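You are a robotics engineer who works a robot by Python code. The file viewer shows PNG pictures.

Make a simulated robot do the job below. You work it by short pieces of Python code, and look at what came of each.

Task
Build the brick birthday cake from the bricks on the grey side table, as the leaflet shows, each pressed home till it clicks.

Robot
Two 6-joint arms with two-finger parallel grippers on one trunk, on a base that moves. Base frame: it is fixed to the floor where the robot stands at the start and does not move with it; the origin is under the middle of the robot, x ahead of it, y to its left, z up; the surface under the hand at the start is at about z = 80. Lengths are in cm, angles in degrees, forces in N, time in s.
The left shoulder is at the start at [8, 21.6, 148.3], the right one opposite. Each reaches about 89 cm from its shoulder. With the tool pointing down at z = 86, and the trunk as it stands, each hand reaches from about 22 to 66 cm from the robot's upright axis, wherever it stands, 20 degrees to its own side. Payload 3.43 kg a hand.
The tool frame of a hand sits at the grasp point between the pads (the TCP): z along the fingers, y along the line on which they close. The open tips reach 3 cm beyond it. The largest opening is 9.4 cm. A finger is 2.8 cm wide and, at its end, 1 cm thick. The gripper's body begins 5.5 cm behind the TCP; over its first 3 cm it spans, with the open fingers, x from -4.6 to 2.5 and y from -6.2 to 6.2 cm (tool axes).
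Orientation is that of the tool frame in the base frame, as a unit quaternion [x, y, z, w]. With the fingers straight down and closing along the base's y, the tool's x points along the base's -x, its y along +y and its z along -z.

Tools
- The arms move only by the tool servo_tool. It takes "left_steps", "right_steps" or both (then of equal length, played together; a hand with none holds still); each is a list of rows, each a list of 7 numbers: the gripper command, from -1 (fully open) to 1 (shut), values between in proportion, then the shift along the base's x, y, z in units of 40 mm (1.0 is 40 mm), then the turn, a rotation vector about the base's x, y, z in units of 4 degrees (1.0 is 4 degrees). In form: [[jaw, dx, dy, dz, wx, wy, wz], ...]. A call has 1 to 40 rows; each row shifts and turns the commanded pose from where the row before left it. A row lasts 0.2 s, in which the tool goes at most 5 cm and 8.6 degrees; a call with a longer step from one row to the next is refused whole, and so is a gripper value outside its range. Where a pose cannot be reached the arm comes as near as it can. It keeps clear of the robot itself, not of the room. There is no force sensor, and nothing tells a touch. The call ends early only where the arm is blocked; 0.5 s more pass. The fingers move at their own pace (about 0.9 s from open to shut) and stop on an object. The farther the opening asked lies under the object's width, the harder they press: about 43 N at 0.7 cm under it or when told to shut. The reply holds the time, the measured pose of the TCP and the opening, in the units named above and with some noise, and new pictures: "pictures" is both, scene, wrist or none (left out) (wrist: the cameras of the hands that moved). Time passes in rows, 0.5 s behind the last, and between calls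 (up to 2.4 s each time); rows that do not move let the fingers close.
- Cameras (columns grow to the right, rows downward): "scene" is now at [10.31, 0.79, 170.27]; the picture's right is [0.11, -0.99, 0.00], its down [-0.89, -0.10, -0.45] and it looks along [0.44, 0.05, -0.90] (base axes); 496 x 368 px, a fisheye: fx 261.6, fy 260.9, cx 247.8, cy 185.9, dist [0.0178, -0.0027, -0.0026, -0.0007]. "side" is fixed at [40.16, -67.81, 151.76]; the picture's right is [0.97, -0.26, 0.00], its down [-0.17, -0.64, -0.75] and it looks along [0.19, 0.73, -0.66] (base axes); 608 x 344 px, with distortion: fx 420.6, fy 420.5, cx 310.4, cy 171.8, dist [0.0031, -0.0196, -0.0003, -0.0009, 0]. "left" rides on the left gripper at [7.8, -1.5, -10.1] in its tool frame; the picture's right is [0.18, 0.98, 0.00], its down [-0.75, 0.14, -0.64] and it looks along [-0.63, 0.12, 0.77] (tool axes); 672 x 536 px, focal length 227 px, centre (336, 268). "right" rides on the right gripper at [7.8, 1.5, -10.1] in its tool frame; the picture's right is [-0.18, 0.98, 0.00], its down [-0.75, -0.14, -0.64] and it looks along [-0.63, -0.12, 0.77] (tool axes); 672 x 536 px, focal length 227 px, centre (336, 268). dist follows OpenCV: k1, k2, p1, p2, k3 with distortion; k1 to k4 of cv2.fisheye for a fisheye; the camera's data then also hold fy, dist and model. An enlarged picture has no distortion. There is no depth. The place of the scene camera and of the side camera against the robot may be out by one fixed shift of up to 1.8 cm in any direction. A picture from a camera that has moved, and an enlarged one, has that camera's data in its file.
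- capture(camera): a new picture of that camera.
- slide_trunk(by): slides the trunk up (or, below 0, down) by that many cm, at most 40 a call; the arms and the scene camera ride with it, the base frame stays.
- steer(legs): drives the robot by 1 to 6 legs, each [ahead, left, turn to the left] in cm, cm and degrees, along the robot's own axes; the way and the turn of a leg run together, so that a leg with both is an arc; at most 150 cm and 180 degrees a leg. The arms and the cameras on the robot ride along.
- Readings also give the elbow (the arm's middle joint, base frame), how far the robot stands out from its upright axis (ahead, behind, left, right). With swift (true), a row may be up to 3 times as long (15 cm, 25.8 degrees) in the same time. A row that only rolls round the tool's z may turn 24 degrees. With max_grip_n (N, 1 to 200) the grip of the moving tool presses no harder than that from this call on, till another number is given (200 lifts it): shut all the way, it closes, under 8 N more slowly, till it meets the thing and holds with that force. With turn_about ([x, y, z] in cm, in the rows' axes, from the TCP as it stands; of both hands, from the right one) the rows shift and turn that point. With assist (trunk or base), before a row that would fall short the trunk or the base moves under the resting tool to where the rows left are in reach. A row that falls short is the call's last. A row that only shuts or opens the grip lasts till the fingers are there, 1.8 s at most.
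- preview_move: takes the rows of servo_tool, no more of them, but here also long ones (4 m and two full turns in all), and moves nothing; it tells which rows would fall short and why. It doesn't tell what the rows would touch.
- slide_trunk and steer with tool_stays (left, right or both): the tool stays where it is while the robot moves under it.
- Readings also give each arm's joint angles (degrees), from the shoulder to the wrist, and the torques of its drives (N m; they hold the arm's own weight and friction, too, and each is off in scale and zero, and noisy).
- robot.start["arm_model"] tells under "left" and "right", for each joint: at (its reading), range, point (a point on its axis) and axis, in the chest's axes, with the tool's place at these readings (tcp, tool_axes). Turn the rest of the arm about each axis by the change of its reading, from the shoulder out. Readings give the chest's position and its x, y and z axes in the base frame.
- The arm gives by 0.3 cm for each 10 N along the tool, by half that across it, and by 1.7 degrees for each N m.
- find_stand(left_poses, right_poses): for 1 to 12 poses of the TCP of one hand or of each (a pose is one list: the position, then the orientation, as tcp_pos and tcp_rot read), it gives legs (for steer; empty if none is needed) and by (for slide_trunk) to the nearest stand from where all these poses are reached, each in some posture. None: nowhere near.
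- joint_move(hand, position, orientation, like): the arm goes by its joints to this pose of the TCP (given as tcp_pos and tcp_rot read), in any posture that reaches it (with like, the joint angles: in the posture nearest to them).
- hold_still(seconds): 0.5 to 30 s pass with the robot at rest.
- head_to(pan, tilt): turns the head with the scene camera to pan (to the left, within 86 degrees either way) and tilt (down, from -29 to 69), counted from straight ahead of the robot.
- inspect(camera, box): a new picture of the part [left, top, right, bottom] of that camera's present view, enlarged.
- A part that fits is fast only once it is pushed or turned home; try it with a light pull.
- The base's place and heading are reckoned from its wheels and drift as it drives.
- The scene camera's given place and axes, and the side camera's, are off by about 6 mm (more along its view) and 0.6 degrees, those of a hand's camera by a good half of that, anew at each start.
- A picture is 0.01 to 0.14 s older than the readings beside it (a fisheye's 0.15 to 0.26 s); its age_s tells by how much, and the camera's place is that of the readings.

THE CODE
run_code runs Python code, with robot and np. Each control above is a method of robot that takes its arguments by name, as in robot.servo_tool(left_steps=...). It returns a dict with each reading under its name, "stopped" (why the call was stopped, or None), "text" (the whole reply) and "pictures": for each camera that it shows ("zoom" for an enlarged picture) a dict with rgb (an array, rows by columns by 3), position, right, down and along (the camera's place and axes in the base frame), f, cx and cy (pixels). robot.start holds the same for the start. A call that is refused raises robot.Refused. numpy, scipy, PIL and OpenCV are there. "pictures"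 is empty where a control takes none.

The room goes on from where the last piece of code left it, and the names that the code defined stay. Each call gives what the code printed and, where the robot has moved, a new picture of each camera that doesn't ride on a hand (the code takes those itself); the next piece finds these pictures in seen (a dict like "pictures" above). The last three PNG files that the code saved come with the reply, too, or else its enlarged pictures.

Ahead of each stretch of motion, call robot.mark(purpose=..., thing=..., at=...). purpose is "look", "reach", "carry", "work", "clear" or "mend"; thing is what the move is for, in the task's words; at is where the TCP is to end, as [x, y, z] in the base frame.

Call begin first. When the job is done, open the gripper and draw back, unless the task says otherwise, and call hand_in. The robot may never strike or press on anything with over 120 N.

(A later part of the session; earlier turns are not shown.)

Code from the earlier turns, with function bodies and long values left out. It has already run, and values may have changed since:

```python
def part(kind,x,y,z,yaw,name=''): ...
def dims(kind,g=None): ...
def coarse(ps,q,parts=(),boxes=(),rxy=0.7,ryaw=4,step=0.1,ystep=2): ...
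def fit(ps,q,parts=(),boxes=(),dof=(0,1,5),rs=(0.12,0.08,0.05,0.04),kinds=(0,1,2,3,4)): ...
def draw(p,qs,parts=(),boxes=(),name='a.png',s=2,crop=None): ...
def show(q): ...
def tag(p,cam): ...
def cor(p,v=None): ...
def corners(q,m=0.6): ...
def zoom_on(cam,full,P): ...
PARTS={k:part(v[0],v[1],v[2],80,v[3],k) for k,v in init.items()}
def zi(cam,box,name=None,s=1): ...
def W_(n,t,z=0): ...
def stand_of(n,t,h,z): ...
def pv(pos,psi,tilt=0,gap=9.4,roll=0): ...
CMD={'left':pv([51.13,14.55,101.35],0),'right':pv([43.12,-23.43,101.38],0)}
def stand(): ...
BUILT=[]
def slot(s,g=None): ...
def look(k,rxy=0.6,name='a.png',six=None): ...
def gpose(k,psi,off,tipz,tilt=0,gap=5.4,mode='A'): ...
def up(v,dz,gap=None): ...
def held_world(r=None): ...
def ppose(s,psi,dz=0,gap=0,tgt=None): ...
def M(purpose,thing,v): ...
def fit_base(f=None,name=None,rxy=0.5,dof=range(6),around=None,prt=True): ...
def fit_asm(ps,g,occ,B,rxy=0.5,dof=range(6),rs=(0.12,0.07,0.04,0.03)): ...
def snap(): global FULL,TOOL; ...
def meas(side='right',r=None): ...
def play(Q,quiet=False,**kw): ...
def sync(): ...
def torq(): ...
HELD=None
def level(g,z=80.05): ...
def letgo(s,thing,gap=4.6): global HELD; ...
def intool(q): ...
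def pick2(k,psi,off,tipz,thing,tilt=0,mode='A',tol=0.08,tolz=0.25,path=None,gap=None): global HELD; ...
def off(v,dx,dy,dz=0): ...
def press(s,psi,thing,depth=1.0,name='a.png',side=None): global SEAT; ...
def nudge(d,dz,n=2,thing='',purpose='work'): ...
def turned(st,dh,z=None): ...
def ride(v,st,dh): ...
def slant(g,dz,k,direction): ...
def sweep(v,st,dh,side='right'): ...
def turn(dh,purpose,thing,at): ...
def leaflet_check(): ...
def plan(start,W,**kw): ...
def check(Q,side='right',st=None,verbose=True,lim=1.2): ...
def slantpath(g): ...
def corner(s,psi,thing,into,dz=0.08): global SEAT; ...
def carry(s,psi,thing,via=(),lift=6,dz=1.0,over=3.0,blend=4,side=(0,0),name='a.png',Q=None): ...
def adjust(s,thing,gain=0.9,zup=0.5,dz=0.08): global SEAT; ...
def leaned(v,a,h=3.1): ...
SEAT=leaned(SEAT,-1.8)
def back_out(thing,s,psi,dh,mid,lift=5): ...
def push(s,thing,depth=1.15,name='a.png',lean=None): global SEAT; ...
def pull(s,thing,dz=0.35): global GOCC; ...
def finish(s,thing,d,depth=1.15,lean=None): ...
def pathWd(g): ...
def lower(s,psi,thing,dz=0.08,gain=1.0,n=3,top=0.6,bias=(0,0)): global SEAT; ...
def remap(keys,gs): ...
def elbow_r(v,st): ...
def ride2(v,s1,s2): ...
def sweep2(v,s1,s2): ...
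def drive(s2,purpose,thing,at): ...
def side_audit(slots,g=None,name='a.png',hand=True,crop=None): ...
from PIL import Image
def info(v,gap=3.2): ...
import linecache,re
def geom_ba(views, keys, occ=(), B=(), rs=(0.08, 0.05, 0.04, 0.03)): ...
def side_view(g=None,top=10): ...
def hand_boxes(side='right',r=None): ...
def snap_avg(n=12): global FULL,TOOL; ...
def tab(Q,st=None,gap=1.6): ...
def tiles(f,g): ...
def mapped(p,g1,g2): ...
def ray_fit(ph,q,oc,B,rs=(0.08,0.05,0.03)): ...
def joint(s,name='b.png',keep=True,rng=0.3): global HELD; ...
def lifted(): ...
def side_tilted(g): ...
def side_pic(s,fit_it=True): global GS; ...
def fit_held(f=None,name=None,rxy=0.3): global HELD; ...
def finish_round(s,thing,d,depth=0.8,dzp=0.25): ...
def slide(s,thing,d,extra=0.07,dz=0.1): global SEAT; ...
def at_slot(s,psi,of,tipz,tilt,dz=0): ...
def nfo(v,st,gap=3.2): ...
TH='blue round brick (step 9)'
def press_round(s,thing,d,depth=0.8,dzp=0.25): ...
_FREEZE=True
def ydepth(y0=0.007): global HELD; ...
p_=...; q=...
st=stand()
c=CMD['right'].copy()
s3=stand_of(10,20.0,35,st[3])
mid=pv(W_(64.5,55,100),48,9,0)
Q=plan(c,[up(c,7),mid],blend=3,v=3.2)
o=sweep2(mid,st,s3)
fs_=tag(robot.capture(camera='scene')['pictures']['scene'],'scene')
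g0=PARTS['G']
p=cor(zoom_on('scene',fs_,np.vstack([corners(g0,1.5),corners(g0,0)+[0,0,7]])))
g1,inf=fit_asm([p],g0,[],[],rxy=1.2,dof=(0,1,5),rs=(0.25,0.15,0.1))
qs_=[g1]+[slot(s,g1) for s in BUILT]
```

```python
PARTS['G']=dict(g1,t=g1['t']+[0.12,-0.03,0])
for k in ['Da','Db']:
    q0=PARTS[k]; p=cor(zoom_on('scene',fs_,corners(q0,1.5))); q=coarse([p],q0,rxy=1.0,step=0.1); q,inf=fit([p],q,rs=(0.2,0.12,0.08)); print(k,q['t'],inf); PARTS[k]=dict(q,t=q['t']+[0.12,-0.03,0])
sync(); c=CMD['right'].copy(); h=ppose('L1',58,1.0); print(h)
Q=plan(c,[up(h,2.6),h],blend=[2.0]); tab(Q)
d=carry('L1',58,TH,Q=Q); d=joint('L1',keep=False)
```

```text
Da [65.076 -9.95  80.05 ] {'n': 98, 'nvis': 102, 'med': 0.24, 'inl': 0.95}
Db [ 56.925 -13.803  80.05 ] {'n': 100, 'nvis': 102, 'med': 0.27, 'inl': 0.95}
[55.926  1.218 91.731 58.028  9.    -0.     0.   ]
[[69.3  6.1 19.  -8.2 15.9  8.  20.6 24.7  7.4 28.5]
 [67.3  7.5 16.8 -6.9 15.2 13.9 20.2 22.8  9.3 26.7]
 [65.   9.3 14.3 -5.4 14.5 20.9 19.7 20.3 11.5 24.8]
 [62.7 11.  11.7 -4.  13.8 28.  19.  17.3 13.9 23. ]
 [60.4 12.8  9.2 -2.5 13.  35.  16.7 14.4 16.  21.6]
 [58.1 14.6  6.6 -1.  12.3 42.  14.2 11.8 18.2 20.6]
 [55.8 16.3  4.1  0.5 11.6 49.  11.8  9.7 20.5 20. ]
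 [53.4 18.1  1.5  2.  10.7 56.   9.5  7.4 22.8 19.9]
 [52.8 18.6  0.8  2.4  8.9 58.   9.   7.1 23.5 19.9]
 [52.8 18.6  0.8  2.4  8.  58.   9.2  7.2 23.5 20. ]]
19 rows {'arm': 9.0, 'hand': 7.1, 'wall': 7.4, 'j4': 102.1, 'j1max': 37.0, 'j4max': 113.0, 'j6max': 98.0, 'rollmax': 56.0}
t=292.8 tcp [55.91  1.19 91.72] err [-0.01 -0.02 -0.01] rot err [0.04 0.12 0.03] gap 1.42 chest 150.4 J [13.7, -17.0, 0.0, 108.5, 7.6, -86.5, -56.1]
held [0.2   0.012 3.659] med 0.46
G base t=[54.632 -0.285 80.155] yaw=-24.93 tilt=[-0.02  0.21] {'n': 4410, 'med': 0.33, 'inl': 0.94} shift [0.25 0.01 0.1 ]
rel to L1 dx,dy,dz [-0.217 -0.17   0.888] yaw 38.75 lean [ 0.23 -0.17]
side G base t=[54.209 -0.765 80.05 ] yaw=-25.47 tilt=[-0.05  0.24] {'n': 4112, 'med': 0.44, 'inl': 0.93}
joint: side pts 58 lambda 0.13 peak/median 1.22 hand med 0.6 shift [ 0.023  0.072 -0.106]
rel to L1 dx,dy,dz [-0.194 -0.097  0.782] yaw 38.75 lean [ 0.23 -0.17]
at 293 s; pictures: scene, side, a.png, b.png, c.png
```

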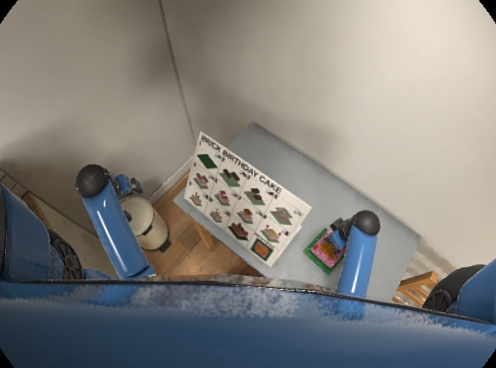

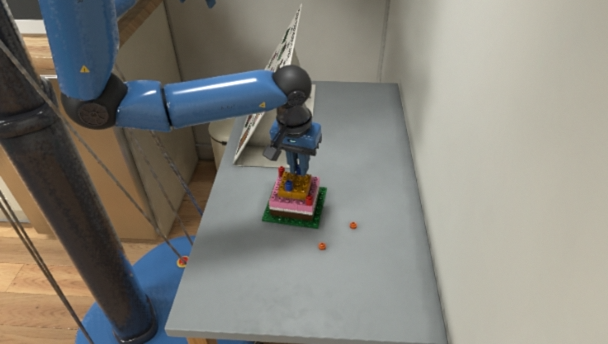

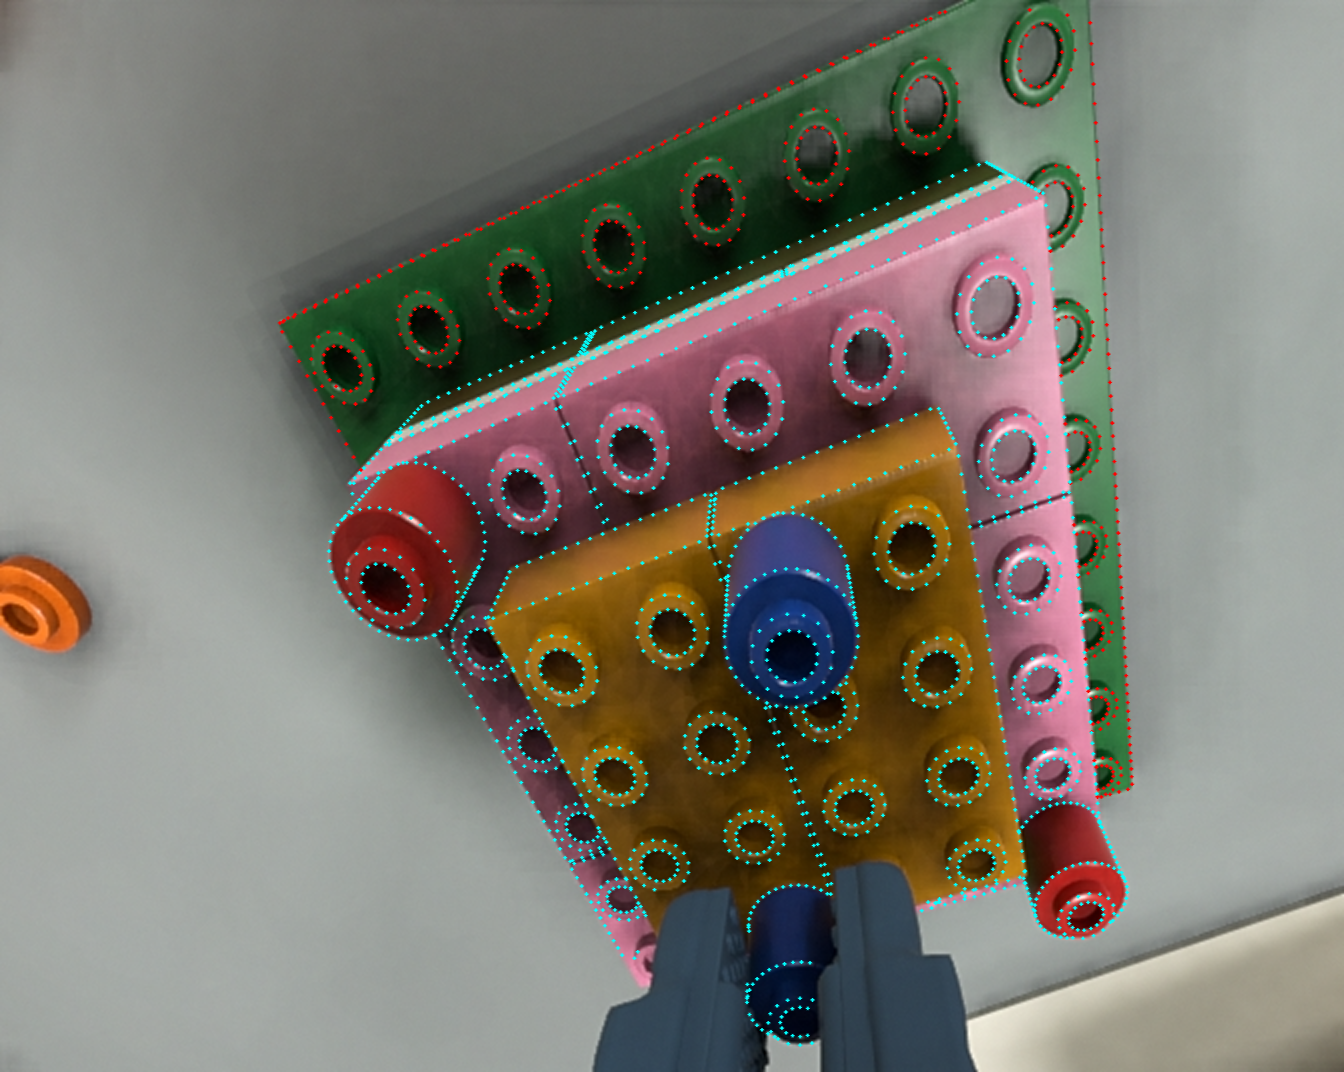

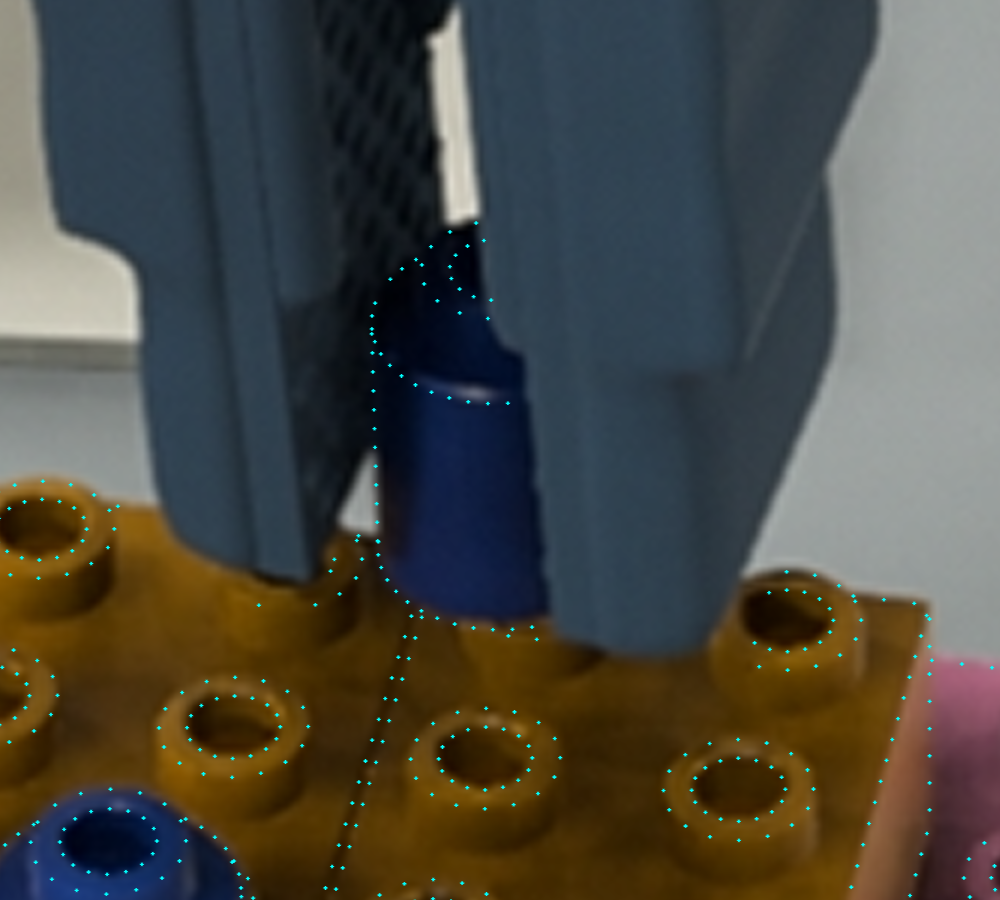

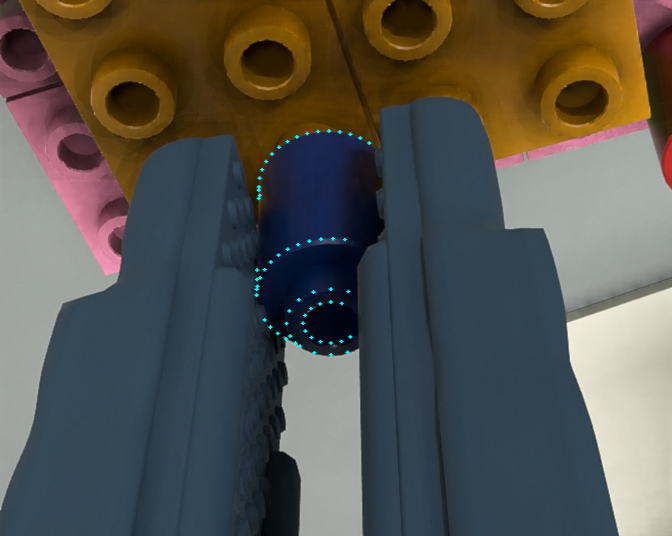

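```python
HELD['t']=np.array([0.185,0.008,3.68])
d=lower('L1',58,TH,dz=0.2,top=0.66,gain=0.88)
r=press_round('L1',TH,d)
```

```text
t=293.8 tcp [55.98  1.19 91.29] err [-0.16 -0.06  0.24] rot err [-0.18 -0.29  0.01] gap 1.42 chest 150.53 J [13.3, -16.6, 0.0, 107.3, 7.1, -85.4, -55.8]
torques [-0.01  3.1   0.23  5.87  0.11  0.17 -0.03]
held [0.188 0.007 3.682] med 0.41
G base t=[54.452 -0.285 80.155] yaw=-24.87 tilt=[-0.07  0.14] {'n': 4369, 'med': 0.33, 'inl': 0.95} shift [-0.18 -0.    0.  ]
rel to L1 dx,dy,dz [ 0.048 -0.054  0.435] yaw 38.67 lean [-0.29  0.1 ]
NOT IN
at 294 s; pictures: scene, side, a.png
```

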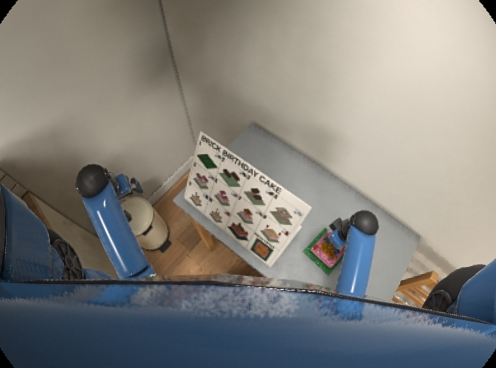

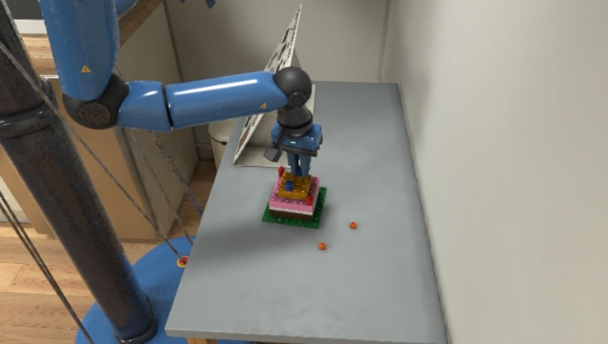

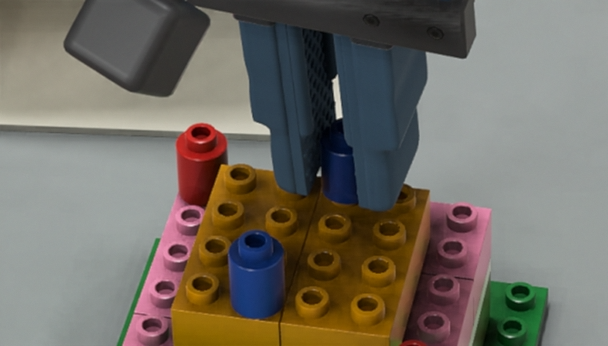

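```python
d=slide('L1',TH,d,extra=0.08,dz=0.32)
r=press_round('L1',TH,d)
```

```text
t=294.5 tcp [55.94  1.3  91.05] err [-0.15 -0.1  -0.12] rot err [-0.24 -0.17 -0.03] gap 1.42 chest 150.43 J [12.9, -16.6, 0.0, 107.2, 7.0, -85.3, -55.4]
torques [-0.6   3.35  0.36  6.97  0.3   0.16  0.04]
held [0.188 0.007 3.682] med 0.42
G base t=[54.448 -0.246 80.048] yaw=-24.91 tilt=[-0.05  0.13] {'n': 4302, 'med': 0.34, 'inl': 0.95} shift [-0.    0.04 -0.11]
rel to L1 dx,dy,dz [-0.017 -0.013  0.3  ] yaw 38.66 lean [-0.23  0.22]
t=295.6 tcp [56.11  1.21 90.73] err [ 0.02 -0.18  0.68] rot err [-0.2  -0.29 -0.12] gap 1.42 chest 150.46 J [12.9, -16.4, 0.0, 106.3, 7.1, -84.5, -55.5]
torques [-0.02 -0.2   0.19  1.36 -0.07  0.42 -0.07]
G base t=[54.616 -0.335 80.024] yaw=-24.88 tilt=[0.04 0.19] {'n': 4217, 'med': 0.35, 'inl': 0.94} shift [ 0.17 -0.09 -0.02]
held [0.185 0.008 3.68 ] med 0.4
rel to L1 dx,dy,dz [-0.019 -0.012  0.008] yaw 38.55 lean [-0.38  0.04]
side G base t=[54.202 -0.629 80.024] yaw=-25.35 tilt=[0.01 0.41] {'n': 2513, 'med': 0.46, 'inl': 0.91}
L1 dz 0.13 lean [-0. -0.] {'n': 20, 'nvis': 26, 'med': 0.46, 'inl': 0.75}
t=296.5 tcp [56.01  1.34 91.07] err [-0.08 -0.06 -0.03] rot err [-0.24 -0.17  0.05] gap 1.42 chest 150.55 J [12.8, -16.7, 0.0, 107.2, 7.0, -85.2, -55.3]
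torques [ 0.17  5.4   0.37  7.83  0.22  0.08 -0.02]
held [0.185 0.007 3.68 ] med 0.37
G base t=[54.589 -0.069 80.288] yaw=-24.72 tilt=[-0.64 -0.97] {'n': 4240, 'med': 0.34, 'inl': 0.95} shift [ 0.11  0.15 -0.09]
rel to L1 dx,dy,dz [-0.016 -0.018  0.031] yaw 38.55 lean [-0.16  1.46]
side view of plate G base t=[54.314 -0.495 80.05 ] yaw=-25.57 tilt=[-0.45  0.18] tilt change [-0.4  -0.06]
at 297 s; pictures: scene, side, a.png
```

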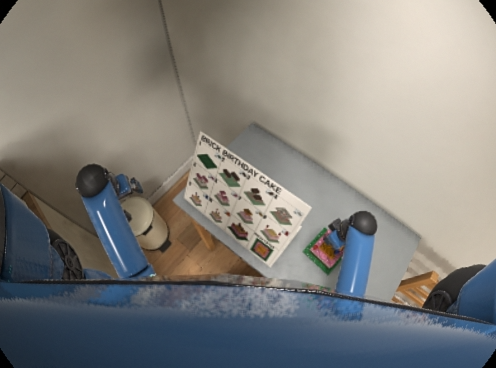

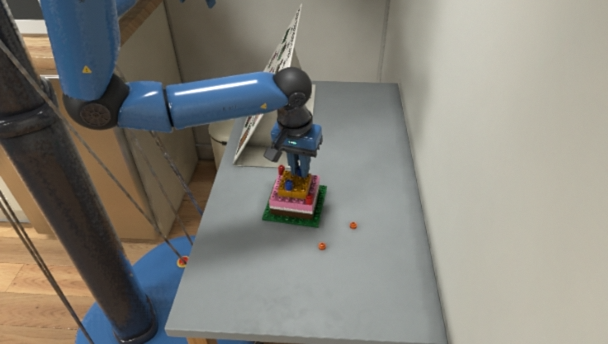

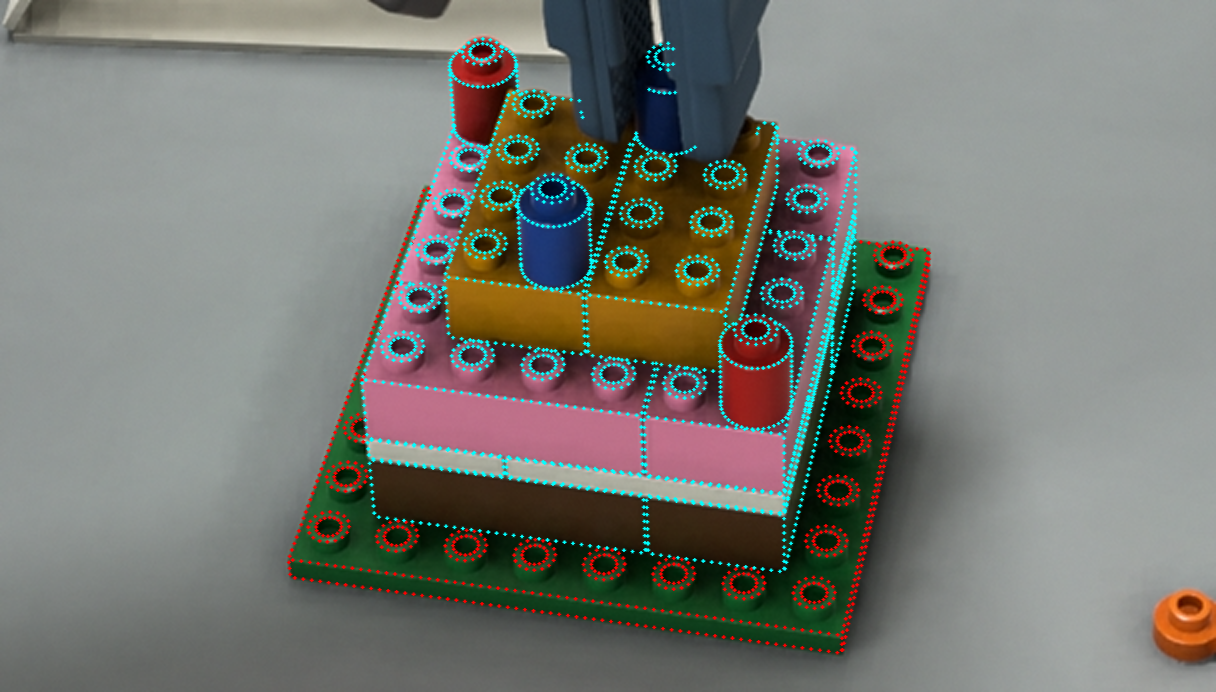

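```python
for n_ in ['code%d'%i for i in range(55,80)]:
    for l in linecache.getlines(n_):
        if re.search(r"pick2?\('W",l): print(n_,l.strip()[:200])
PARTS['G']=level(dict(PARTS['G'],t=np.r_[PARTS['G']['t'][:2],80.05]))
g=gpose('Da',38,0,0.2,0,3.6); h=up(g,2.2); c=up(SEAT,-0.05,3.0)
Q=plan(c,[up(c,3.2),pv(W_(61,14,92.2),45,2,3.6),up(h,2.5),h],blend=[2.0,4,2.5]); _h=HELD; HELD=None; tab(Q); HELD=_h; check(Q)
SEAT=up(SEAT,-0.03); letgo('L1',TH,gap=3.0)
TH='orange flame dot (step 10)'
M('reach',TH,g); play(Q); q,inf=look('Da',name='a.png')
gs_=side_audit(['L1'],name='b.png',hand=False)
```

```text
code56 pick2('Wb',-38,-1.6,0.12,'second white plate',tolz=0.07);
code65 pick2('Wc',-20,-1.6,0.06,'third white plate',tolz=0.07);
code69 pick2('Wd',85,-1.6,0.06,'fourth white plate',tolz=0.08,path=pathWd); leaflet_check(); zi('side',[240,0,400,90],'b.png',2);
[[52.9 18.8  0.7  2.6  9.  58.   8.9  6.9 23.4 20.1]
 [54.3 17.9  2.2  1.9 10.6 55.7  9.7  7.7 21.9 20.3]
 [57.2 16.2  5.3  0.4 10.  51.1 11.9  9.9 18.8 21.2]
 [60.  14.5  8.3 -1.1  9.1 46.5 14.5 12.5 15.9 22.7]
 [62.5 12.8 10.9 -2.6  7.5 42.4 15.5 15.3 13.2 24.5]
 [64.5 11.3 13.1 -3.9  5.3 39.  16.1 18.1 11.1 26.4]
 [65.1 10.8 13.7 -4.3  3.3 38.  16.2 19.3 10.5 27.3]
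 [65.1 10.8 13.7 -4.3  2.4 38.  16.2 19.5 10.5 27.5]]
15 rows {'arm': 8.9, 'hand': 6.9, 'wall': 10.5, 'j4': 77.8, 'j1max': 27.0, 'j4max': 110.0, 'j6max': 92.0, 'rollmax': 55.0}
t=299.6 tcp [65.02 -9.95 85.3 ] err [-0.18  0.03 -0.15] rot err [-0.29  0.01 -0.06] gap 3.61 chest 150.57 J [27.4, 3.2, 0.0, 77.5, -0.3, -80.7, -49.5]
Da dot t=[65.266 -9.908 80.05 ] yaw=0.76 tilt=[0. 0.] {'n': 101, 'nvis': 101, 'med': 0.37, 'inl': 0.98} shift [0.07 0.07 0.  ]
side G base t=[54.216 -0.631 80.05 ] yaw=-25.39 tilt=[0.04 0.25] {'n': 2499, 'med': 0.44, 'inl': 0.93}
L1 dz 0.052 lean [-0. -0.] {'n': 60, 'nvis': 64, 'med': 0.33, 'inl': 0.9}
at 300 s; pictures: scene, side, a.png, b.png
```

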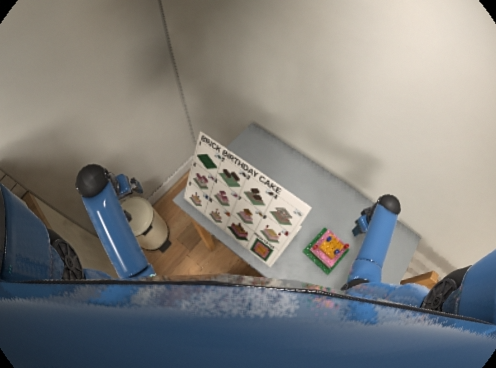

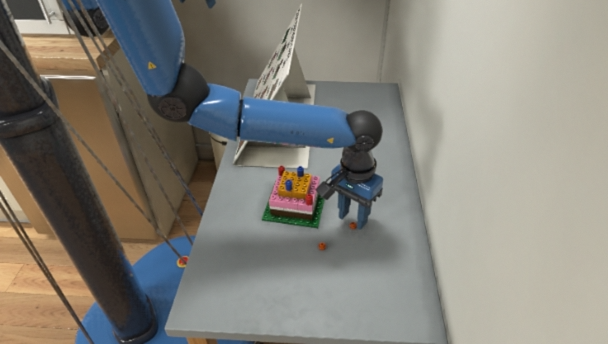

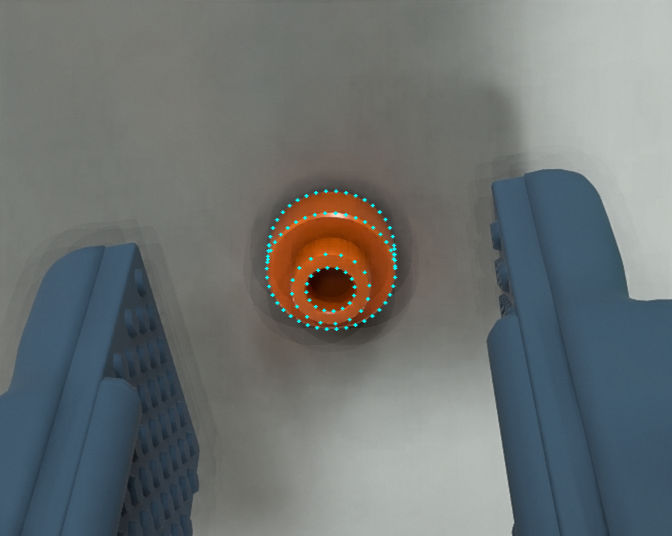

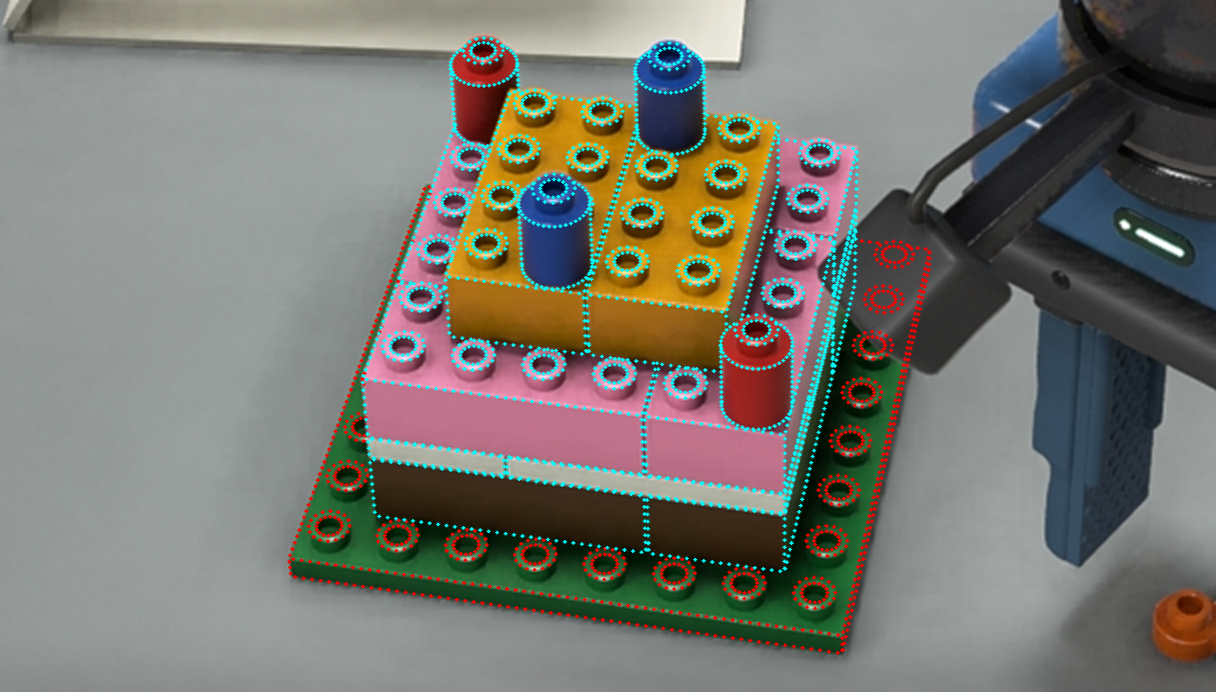

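```python
GS=side_tilted(part('base',54.21,-0.64,80.05,-25.39,'G'))
keepG=dict(PARTS['G']); g_,ps_=fit_base(FULL,name='a.png',rxy=0.4)
def plane_z(g,xy): n=g['R'][:,2]; return g['t'][2]-(n[0]*(xy[0]-g['t'][0])+n[1]*(xy[1]-g['t'][1]))/n[2]
q=PARTS['Da']; print('table under the dot',plane_z(g_,q['t']))
p_=cor(zoom_on('right',FULL,corners(q,0.6)))
q2,inf=fit([p_],q,[],hand_boxes(),dof=(0,1,2),rs=(0.06,0.04,0.03)); print('free fit',q2['t'],inf)
Image.fromarray(FULL['rgb']).save('b.png')
```

```text
G base t=[54.536 -0.122 80.095] yaw=-24.82 tilt=[-0.17  0.17] {'n': 3597, 'med': 0.42, 'inl': 0.93} shift [-0.08  0.21  0.05]
table under the dot 80.15537416536344
free fit [65.285 -9.899 80.009] {'n': 101, 'nvis': 101, 'med': 0.34, 'inl': 0.96}
at 300 s; pictures: a.png, b.png
```

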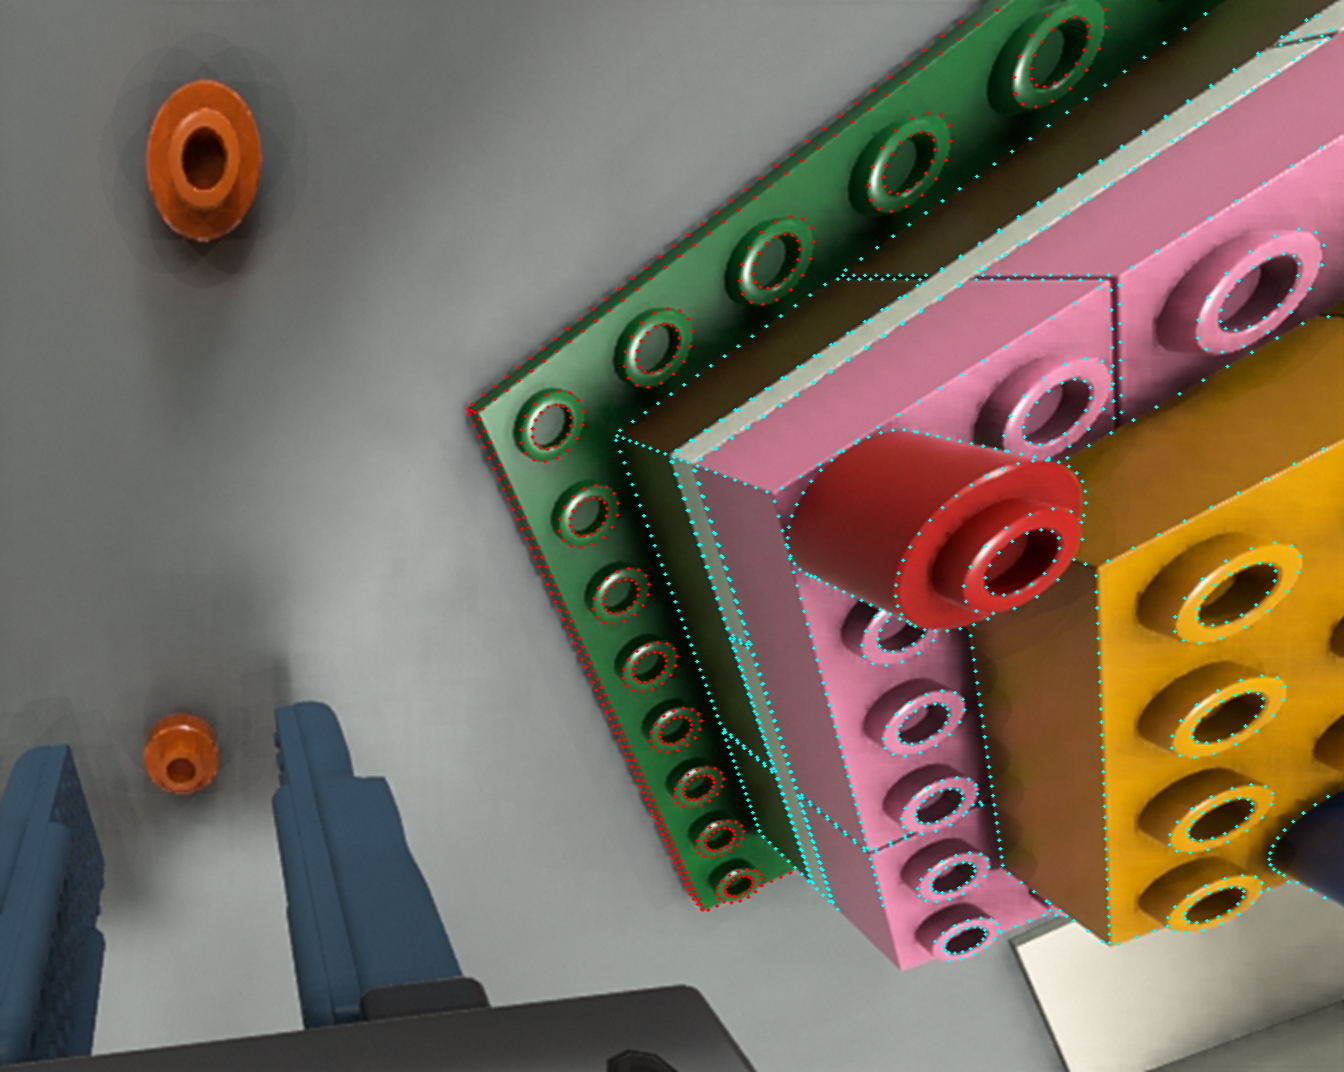

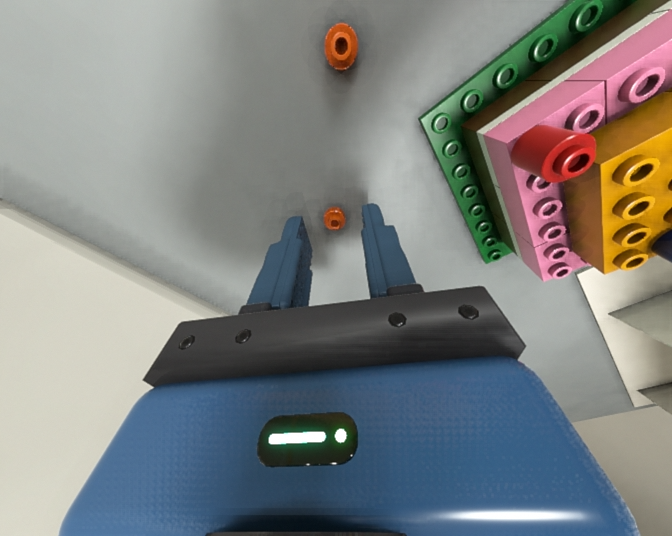

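```python
def dot_on_table(k):
    f=snap(); keep=dict(PARTS['G']); g_,_=fit_base(f,rxy=0.4,prt=False); q0=PARTS[k]; z=plane_z(g_,q0['t'])
    p=cor(zoom_on('right',f,corners(q0,0.8))); B=hand_boxes(); q=coarse([p],dict(q0,t=np.r_[q0['t'][:2],z]),boxes=B,rxy=0.5,step=0.06); q,inf=fit([p],q,boxes=B,rs=(0.12,0.08,0.05))
    q2,_=fit([p],q,[],B,dof=(0,1,2),rs=(0.06,0.04,0.03)); tp,tR=meas(); PARTS[k]=q
    print(k,q['t'],inf,'size says z',q2['t'][2].round(3),'in tool',tR.T@(q['t']-tp)); return tR.T@(q['t']-tp)
e=dot_on_table('Da'); sync(); g=gpose('Da',38,0,0.2,0,3.6)
Q=plan(CMD['right'],[g],v=1.4); check(Q); M('reach',TH,g); play(Q); e=dot_on_table('Da')
zi('side',[320,190,400,235],'a.png',1)
```

```text
Da [65.215 -9.933 80.155] {'n': 100, 'nvis': 101, 'med': 0.47, 'inl': 0.93} size says z 80.007 in tool [-0.181 -0.088  5.144]
7 rows {'arm': 16.1, 'hand': 19.6, 'wall': 10.5, 'j4': 72.3, 'j1max': 27.0, 'j4max': 77.0, 'j6max': 80.0, 'rollmax': 50.0}
t=300.6 tcp [ 65.27 -10.09  83.47] err [ 0.05 -0.16  0.11] rot err [ 0.34 -0.2  -0.05] gap 3.61 chest 150.57 J [27.7, 4.6, 0.0, 72.4, 0.4, -76.8, -49.9]
Da [ 65.199 -10.081  80.173] {'n': 101, 'nvis': 101, 'med': 0.57, 'inl': 0.91} size says z 80.043 in tool [0.07  0.039 3.292]
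at 301 s; pictures: scene, side, a.png
```

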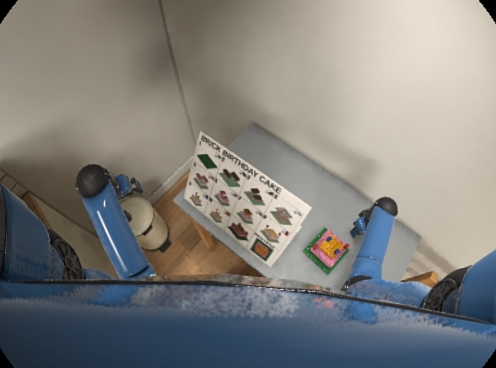

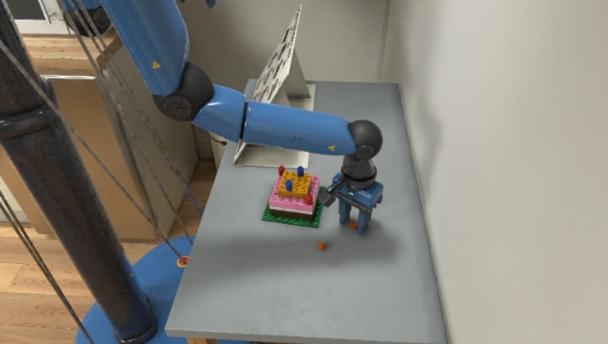

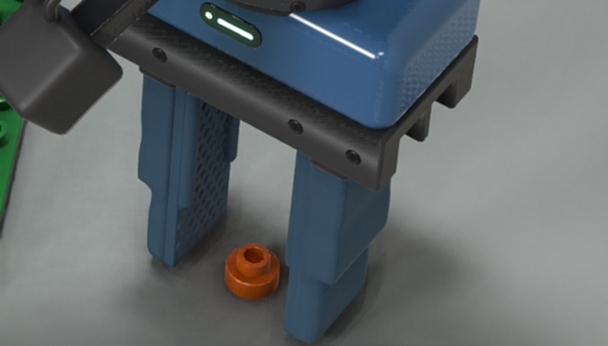

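```python
g=up(CMD['right'],-0.16); play(np.vstack([g,up(g,0,0)]))
def held_dot(k):
    global HELD,_FREEZE
    f=snap(); g_,_=fit_base(f,rxy=0.4,prt=False); tp,tR=meas(); q0=PARTS[k]; z=plane_z(g_,q0['t'])
    t=tR.T@(np.r_[q0['t'][:2],z]-tp); t[1]=0.007; HELD=dict(kind='dot',name=k,t=t,R=tR.T@g_['R'])
    p=cor(zoom_on('right',f,corners(held_world(),0.5))); B=hand_boxes(); q=coarse([p],held_world(),boxes=B,rxy=0.3,step=0.04); q,inf=fit([p],q,boxes=B,rs=(0.1,0.06,0.04,0.03))
    HELD=dict(q,t=tR.T@(q['t']-tp),R=tR.T@q['R']); print('held (table plane)',HELD['t'],inf,'lean',np.degrees(HELD['R'][:2,2]))
    q2,inf=fit([p],q,[],B,dof=(0,1,2),rs=(0.06,0.04,0.03)); print('free fit',tR.T@(q2['t']-tp),inf); draw(p,[q],[q],B,name='a.png',s=2)
held_dot('Da'); zi('side',[320,190,400,235],'b.png',1)
```

```text
t=301.5 tcp [ 65.24 -10.    83.36] err [ 0.02 -0.07  0.16] rot err [ 0.32 -0.23  0.01] gap 1.47 chest 150.57 J [27.8, 4.5, 0.0, 72.3, 0.4, -76.6, -50.0]
held (table plane) [-0.043  0.01   3.189] {'n': 64, 'nvis': 64, 'med': 0.57, 'inl': 0.89} lean [-0.314  0.285]
free fit [-0.095 -0.005  3.279] {'n': 64, 'nvis': 64, 'med': 0.39, 'inl': 0.89}
at 302 s; pictures: scene, side, a.png, b.png
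```

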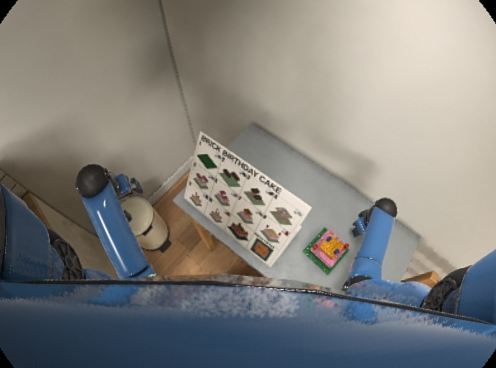

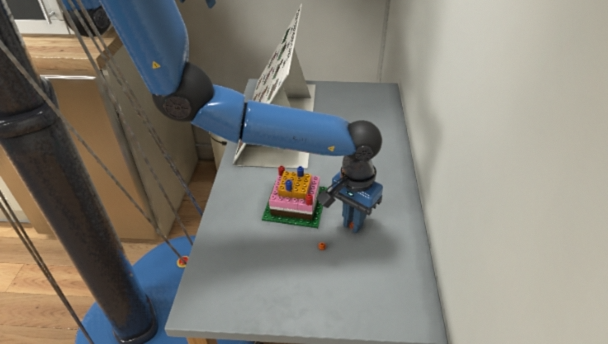

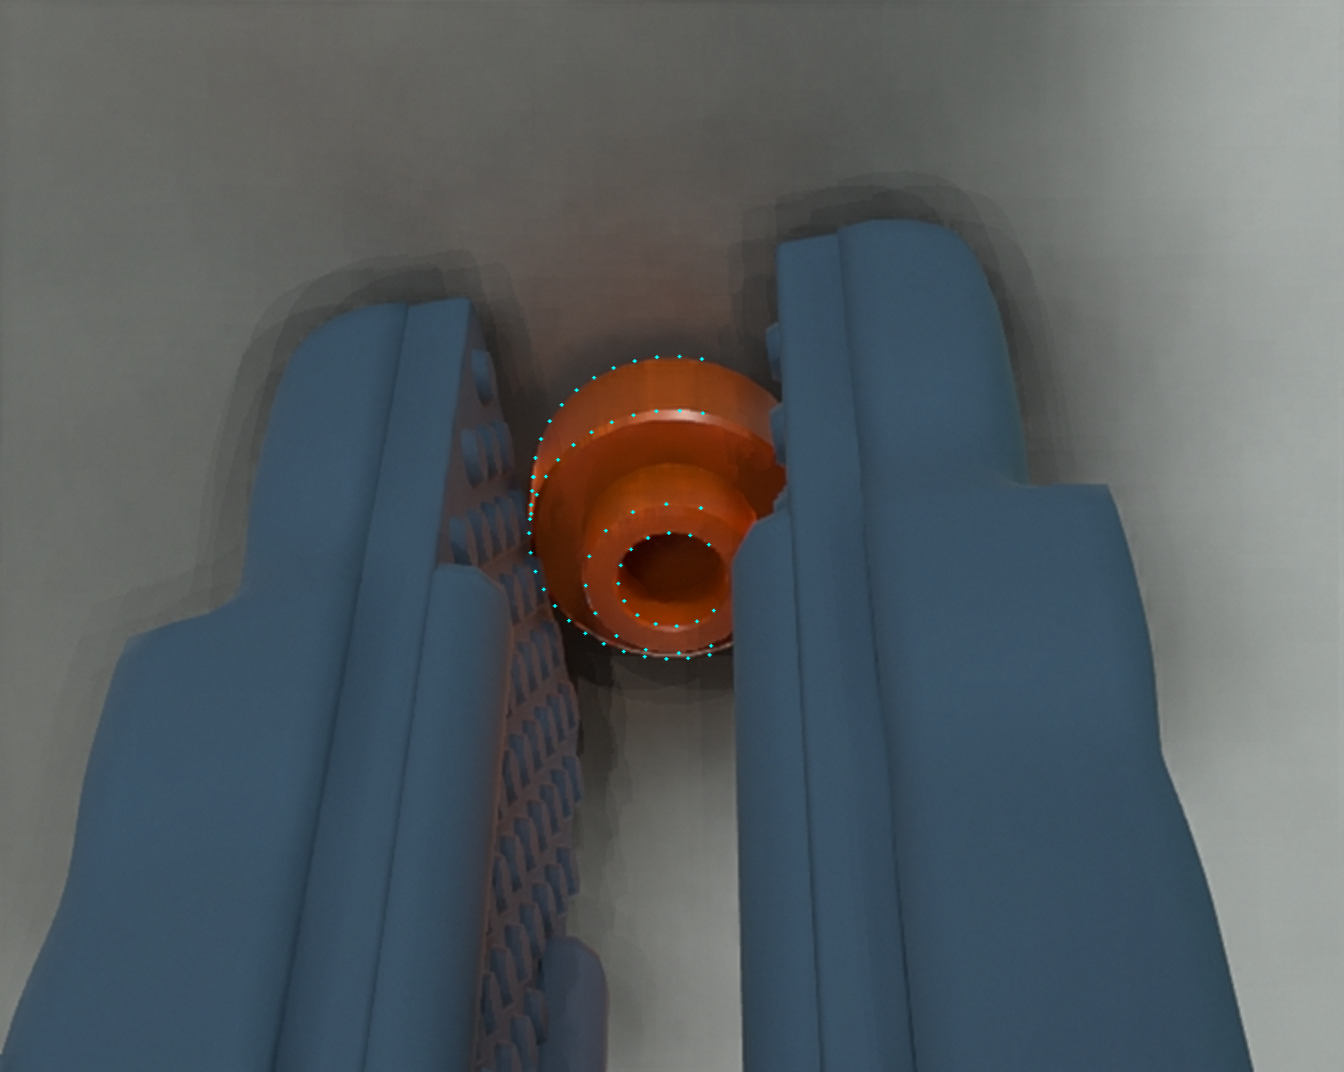

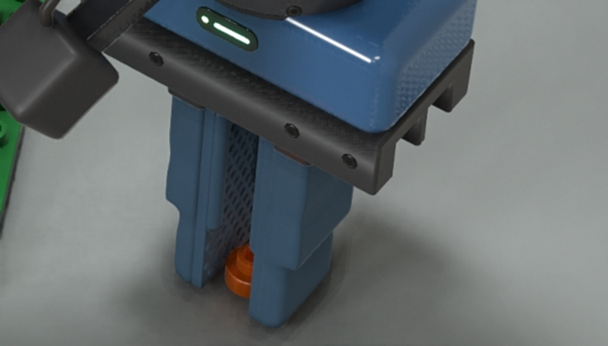

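```python
PARTS['G']=level(dict(PARTS['G'],t=np.r_[PARTS['G']['t'][:2],80.1]))
sync(); c=CMD['right'].copy(); h=ppose('D1',38,0.95)
Q=plan(c,[slant(c,9,0.3,130),up(h,2.0),h],blend=[5,1.8]); tab(Q)
d=carry('D1',38,TH,Q=Q); d=joint('D1',keep=False)
```

```text
[[64.8 11.  13.5 -4.3  1.2 38.  16.1 19.7 10.8 27.6]
 [64.2 11.4 12.8 -3.9  3.7 38.  16.  18.2 11.4 26.4]
 [63.2 12.  11.8 -3.4  6.6 38.  15.8 16.5 12.4 25.3]
 [61.5 13.2  9.9 -2.5  8.9 38.  15.2 14.4 14.1 23.9]
 [59.1 14.8  7.4 -1.1 10.2 38.  13.5 11.6 16.5 22.6]
 [56.6 16.5  4.7  0.3 10.9 38.  10.7  8.7 19.  21.7]
 [54.1 18.3  2.   1.7 11.6 38.   8.1  6.  21.5 21.2]
 [53.  19.1  0.8  2.4 10.7 38.   6.9  4.8 22.6 21.2]
 [53.  19.1  0.8  2.4  9.9 38.   6.9  4.9 22.6 21.2]]
17 rows {'arm': 6.9, 'hand': 4.8, 'wall': 10.8, 'j4': 75.6, 'j1max': 27.0, 'j4max': 111.0, 'j6max': 98.0, 'rollmax': 49.0}
t=303.7 tcp [56.29  1.62 93.09] err [ 0.02 -0.   -0.06] rot err [-0.14 -0.03  0.01] gap 1.47 chest 150.57 J [7.2, -13.4, 0.0, 108.6, 0.3, -94.9, -29.3]
held [-0.043  0.014  3.189] med 0.64
G base t=[54.556 -0.209 80.092] yaw=-24.83 tilt=[0.03 0.19] {'n': 4643, 'med': 0.36, 'inl': 0.93} shift [-0.02 -0.04  0.04]
rel to D1 dx,dy,dz [0.029 0.016 0.855] yaw 0.06 lean [-0.03 -0.07]
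side G base t=[54.233 -0.6   80.05 ] yaw=-25.46 tilt=[-0.05  0.24] {'n': 4051, 'med': 0.42, 'inl': 0.92}
joint: side pts 28 lambda 0.14 peak/median 1.25 hand med 0.72 shift [ 0.044  0.053 -0.122]
rel to D1 dx,dy,dz [0.073 0.069 0.733] yaw 0.06 lean [-0.03 -0.07]
at 304 s; pictures: scene, side, a.png, b.png, c.png
```

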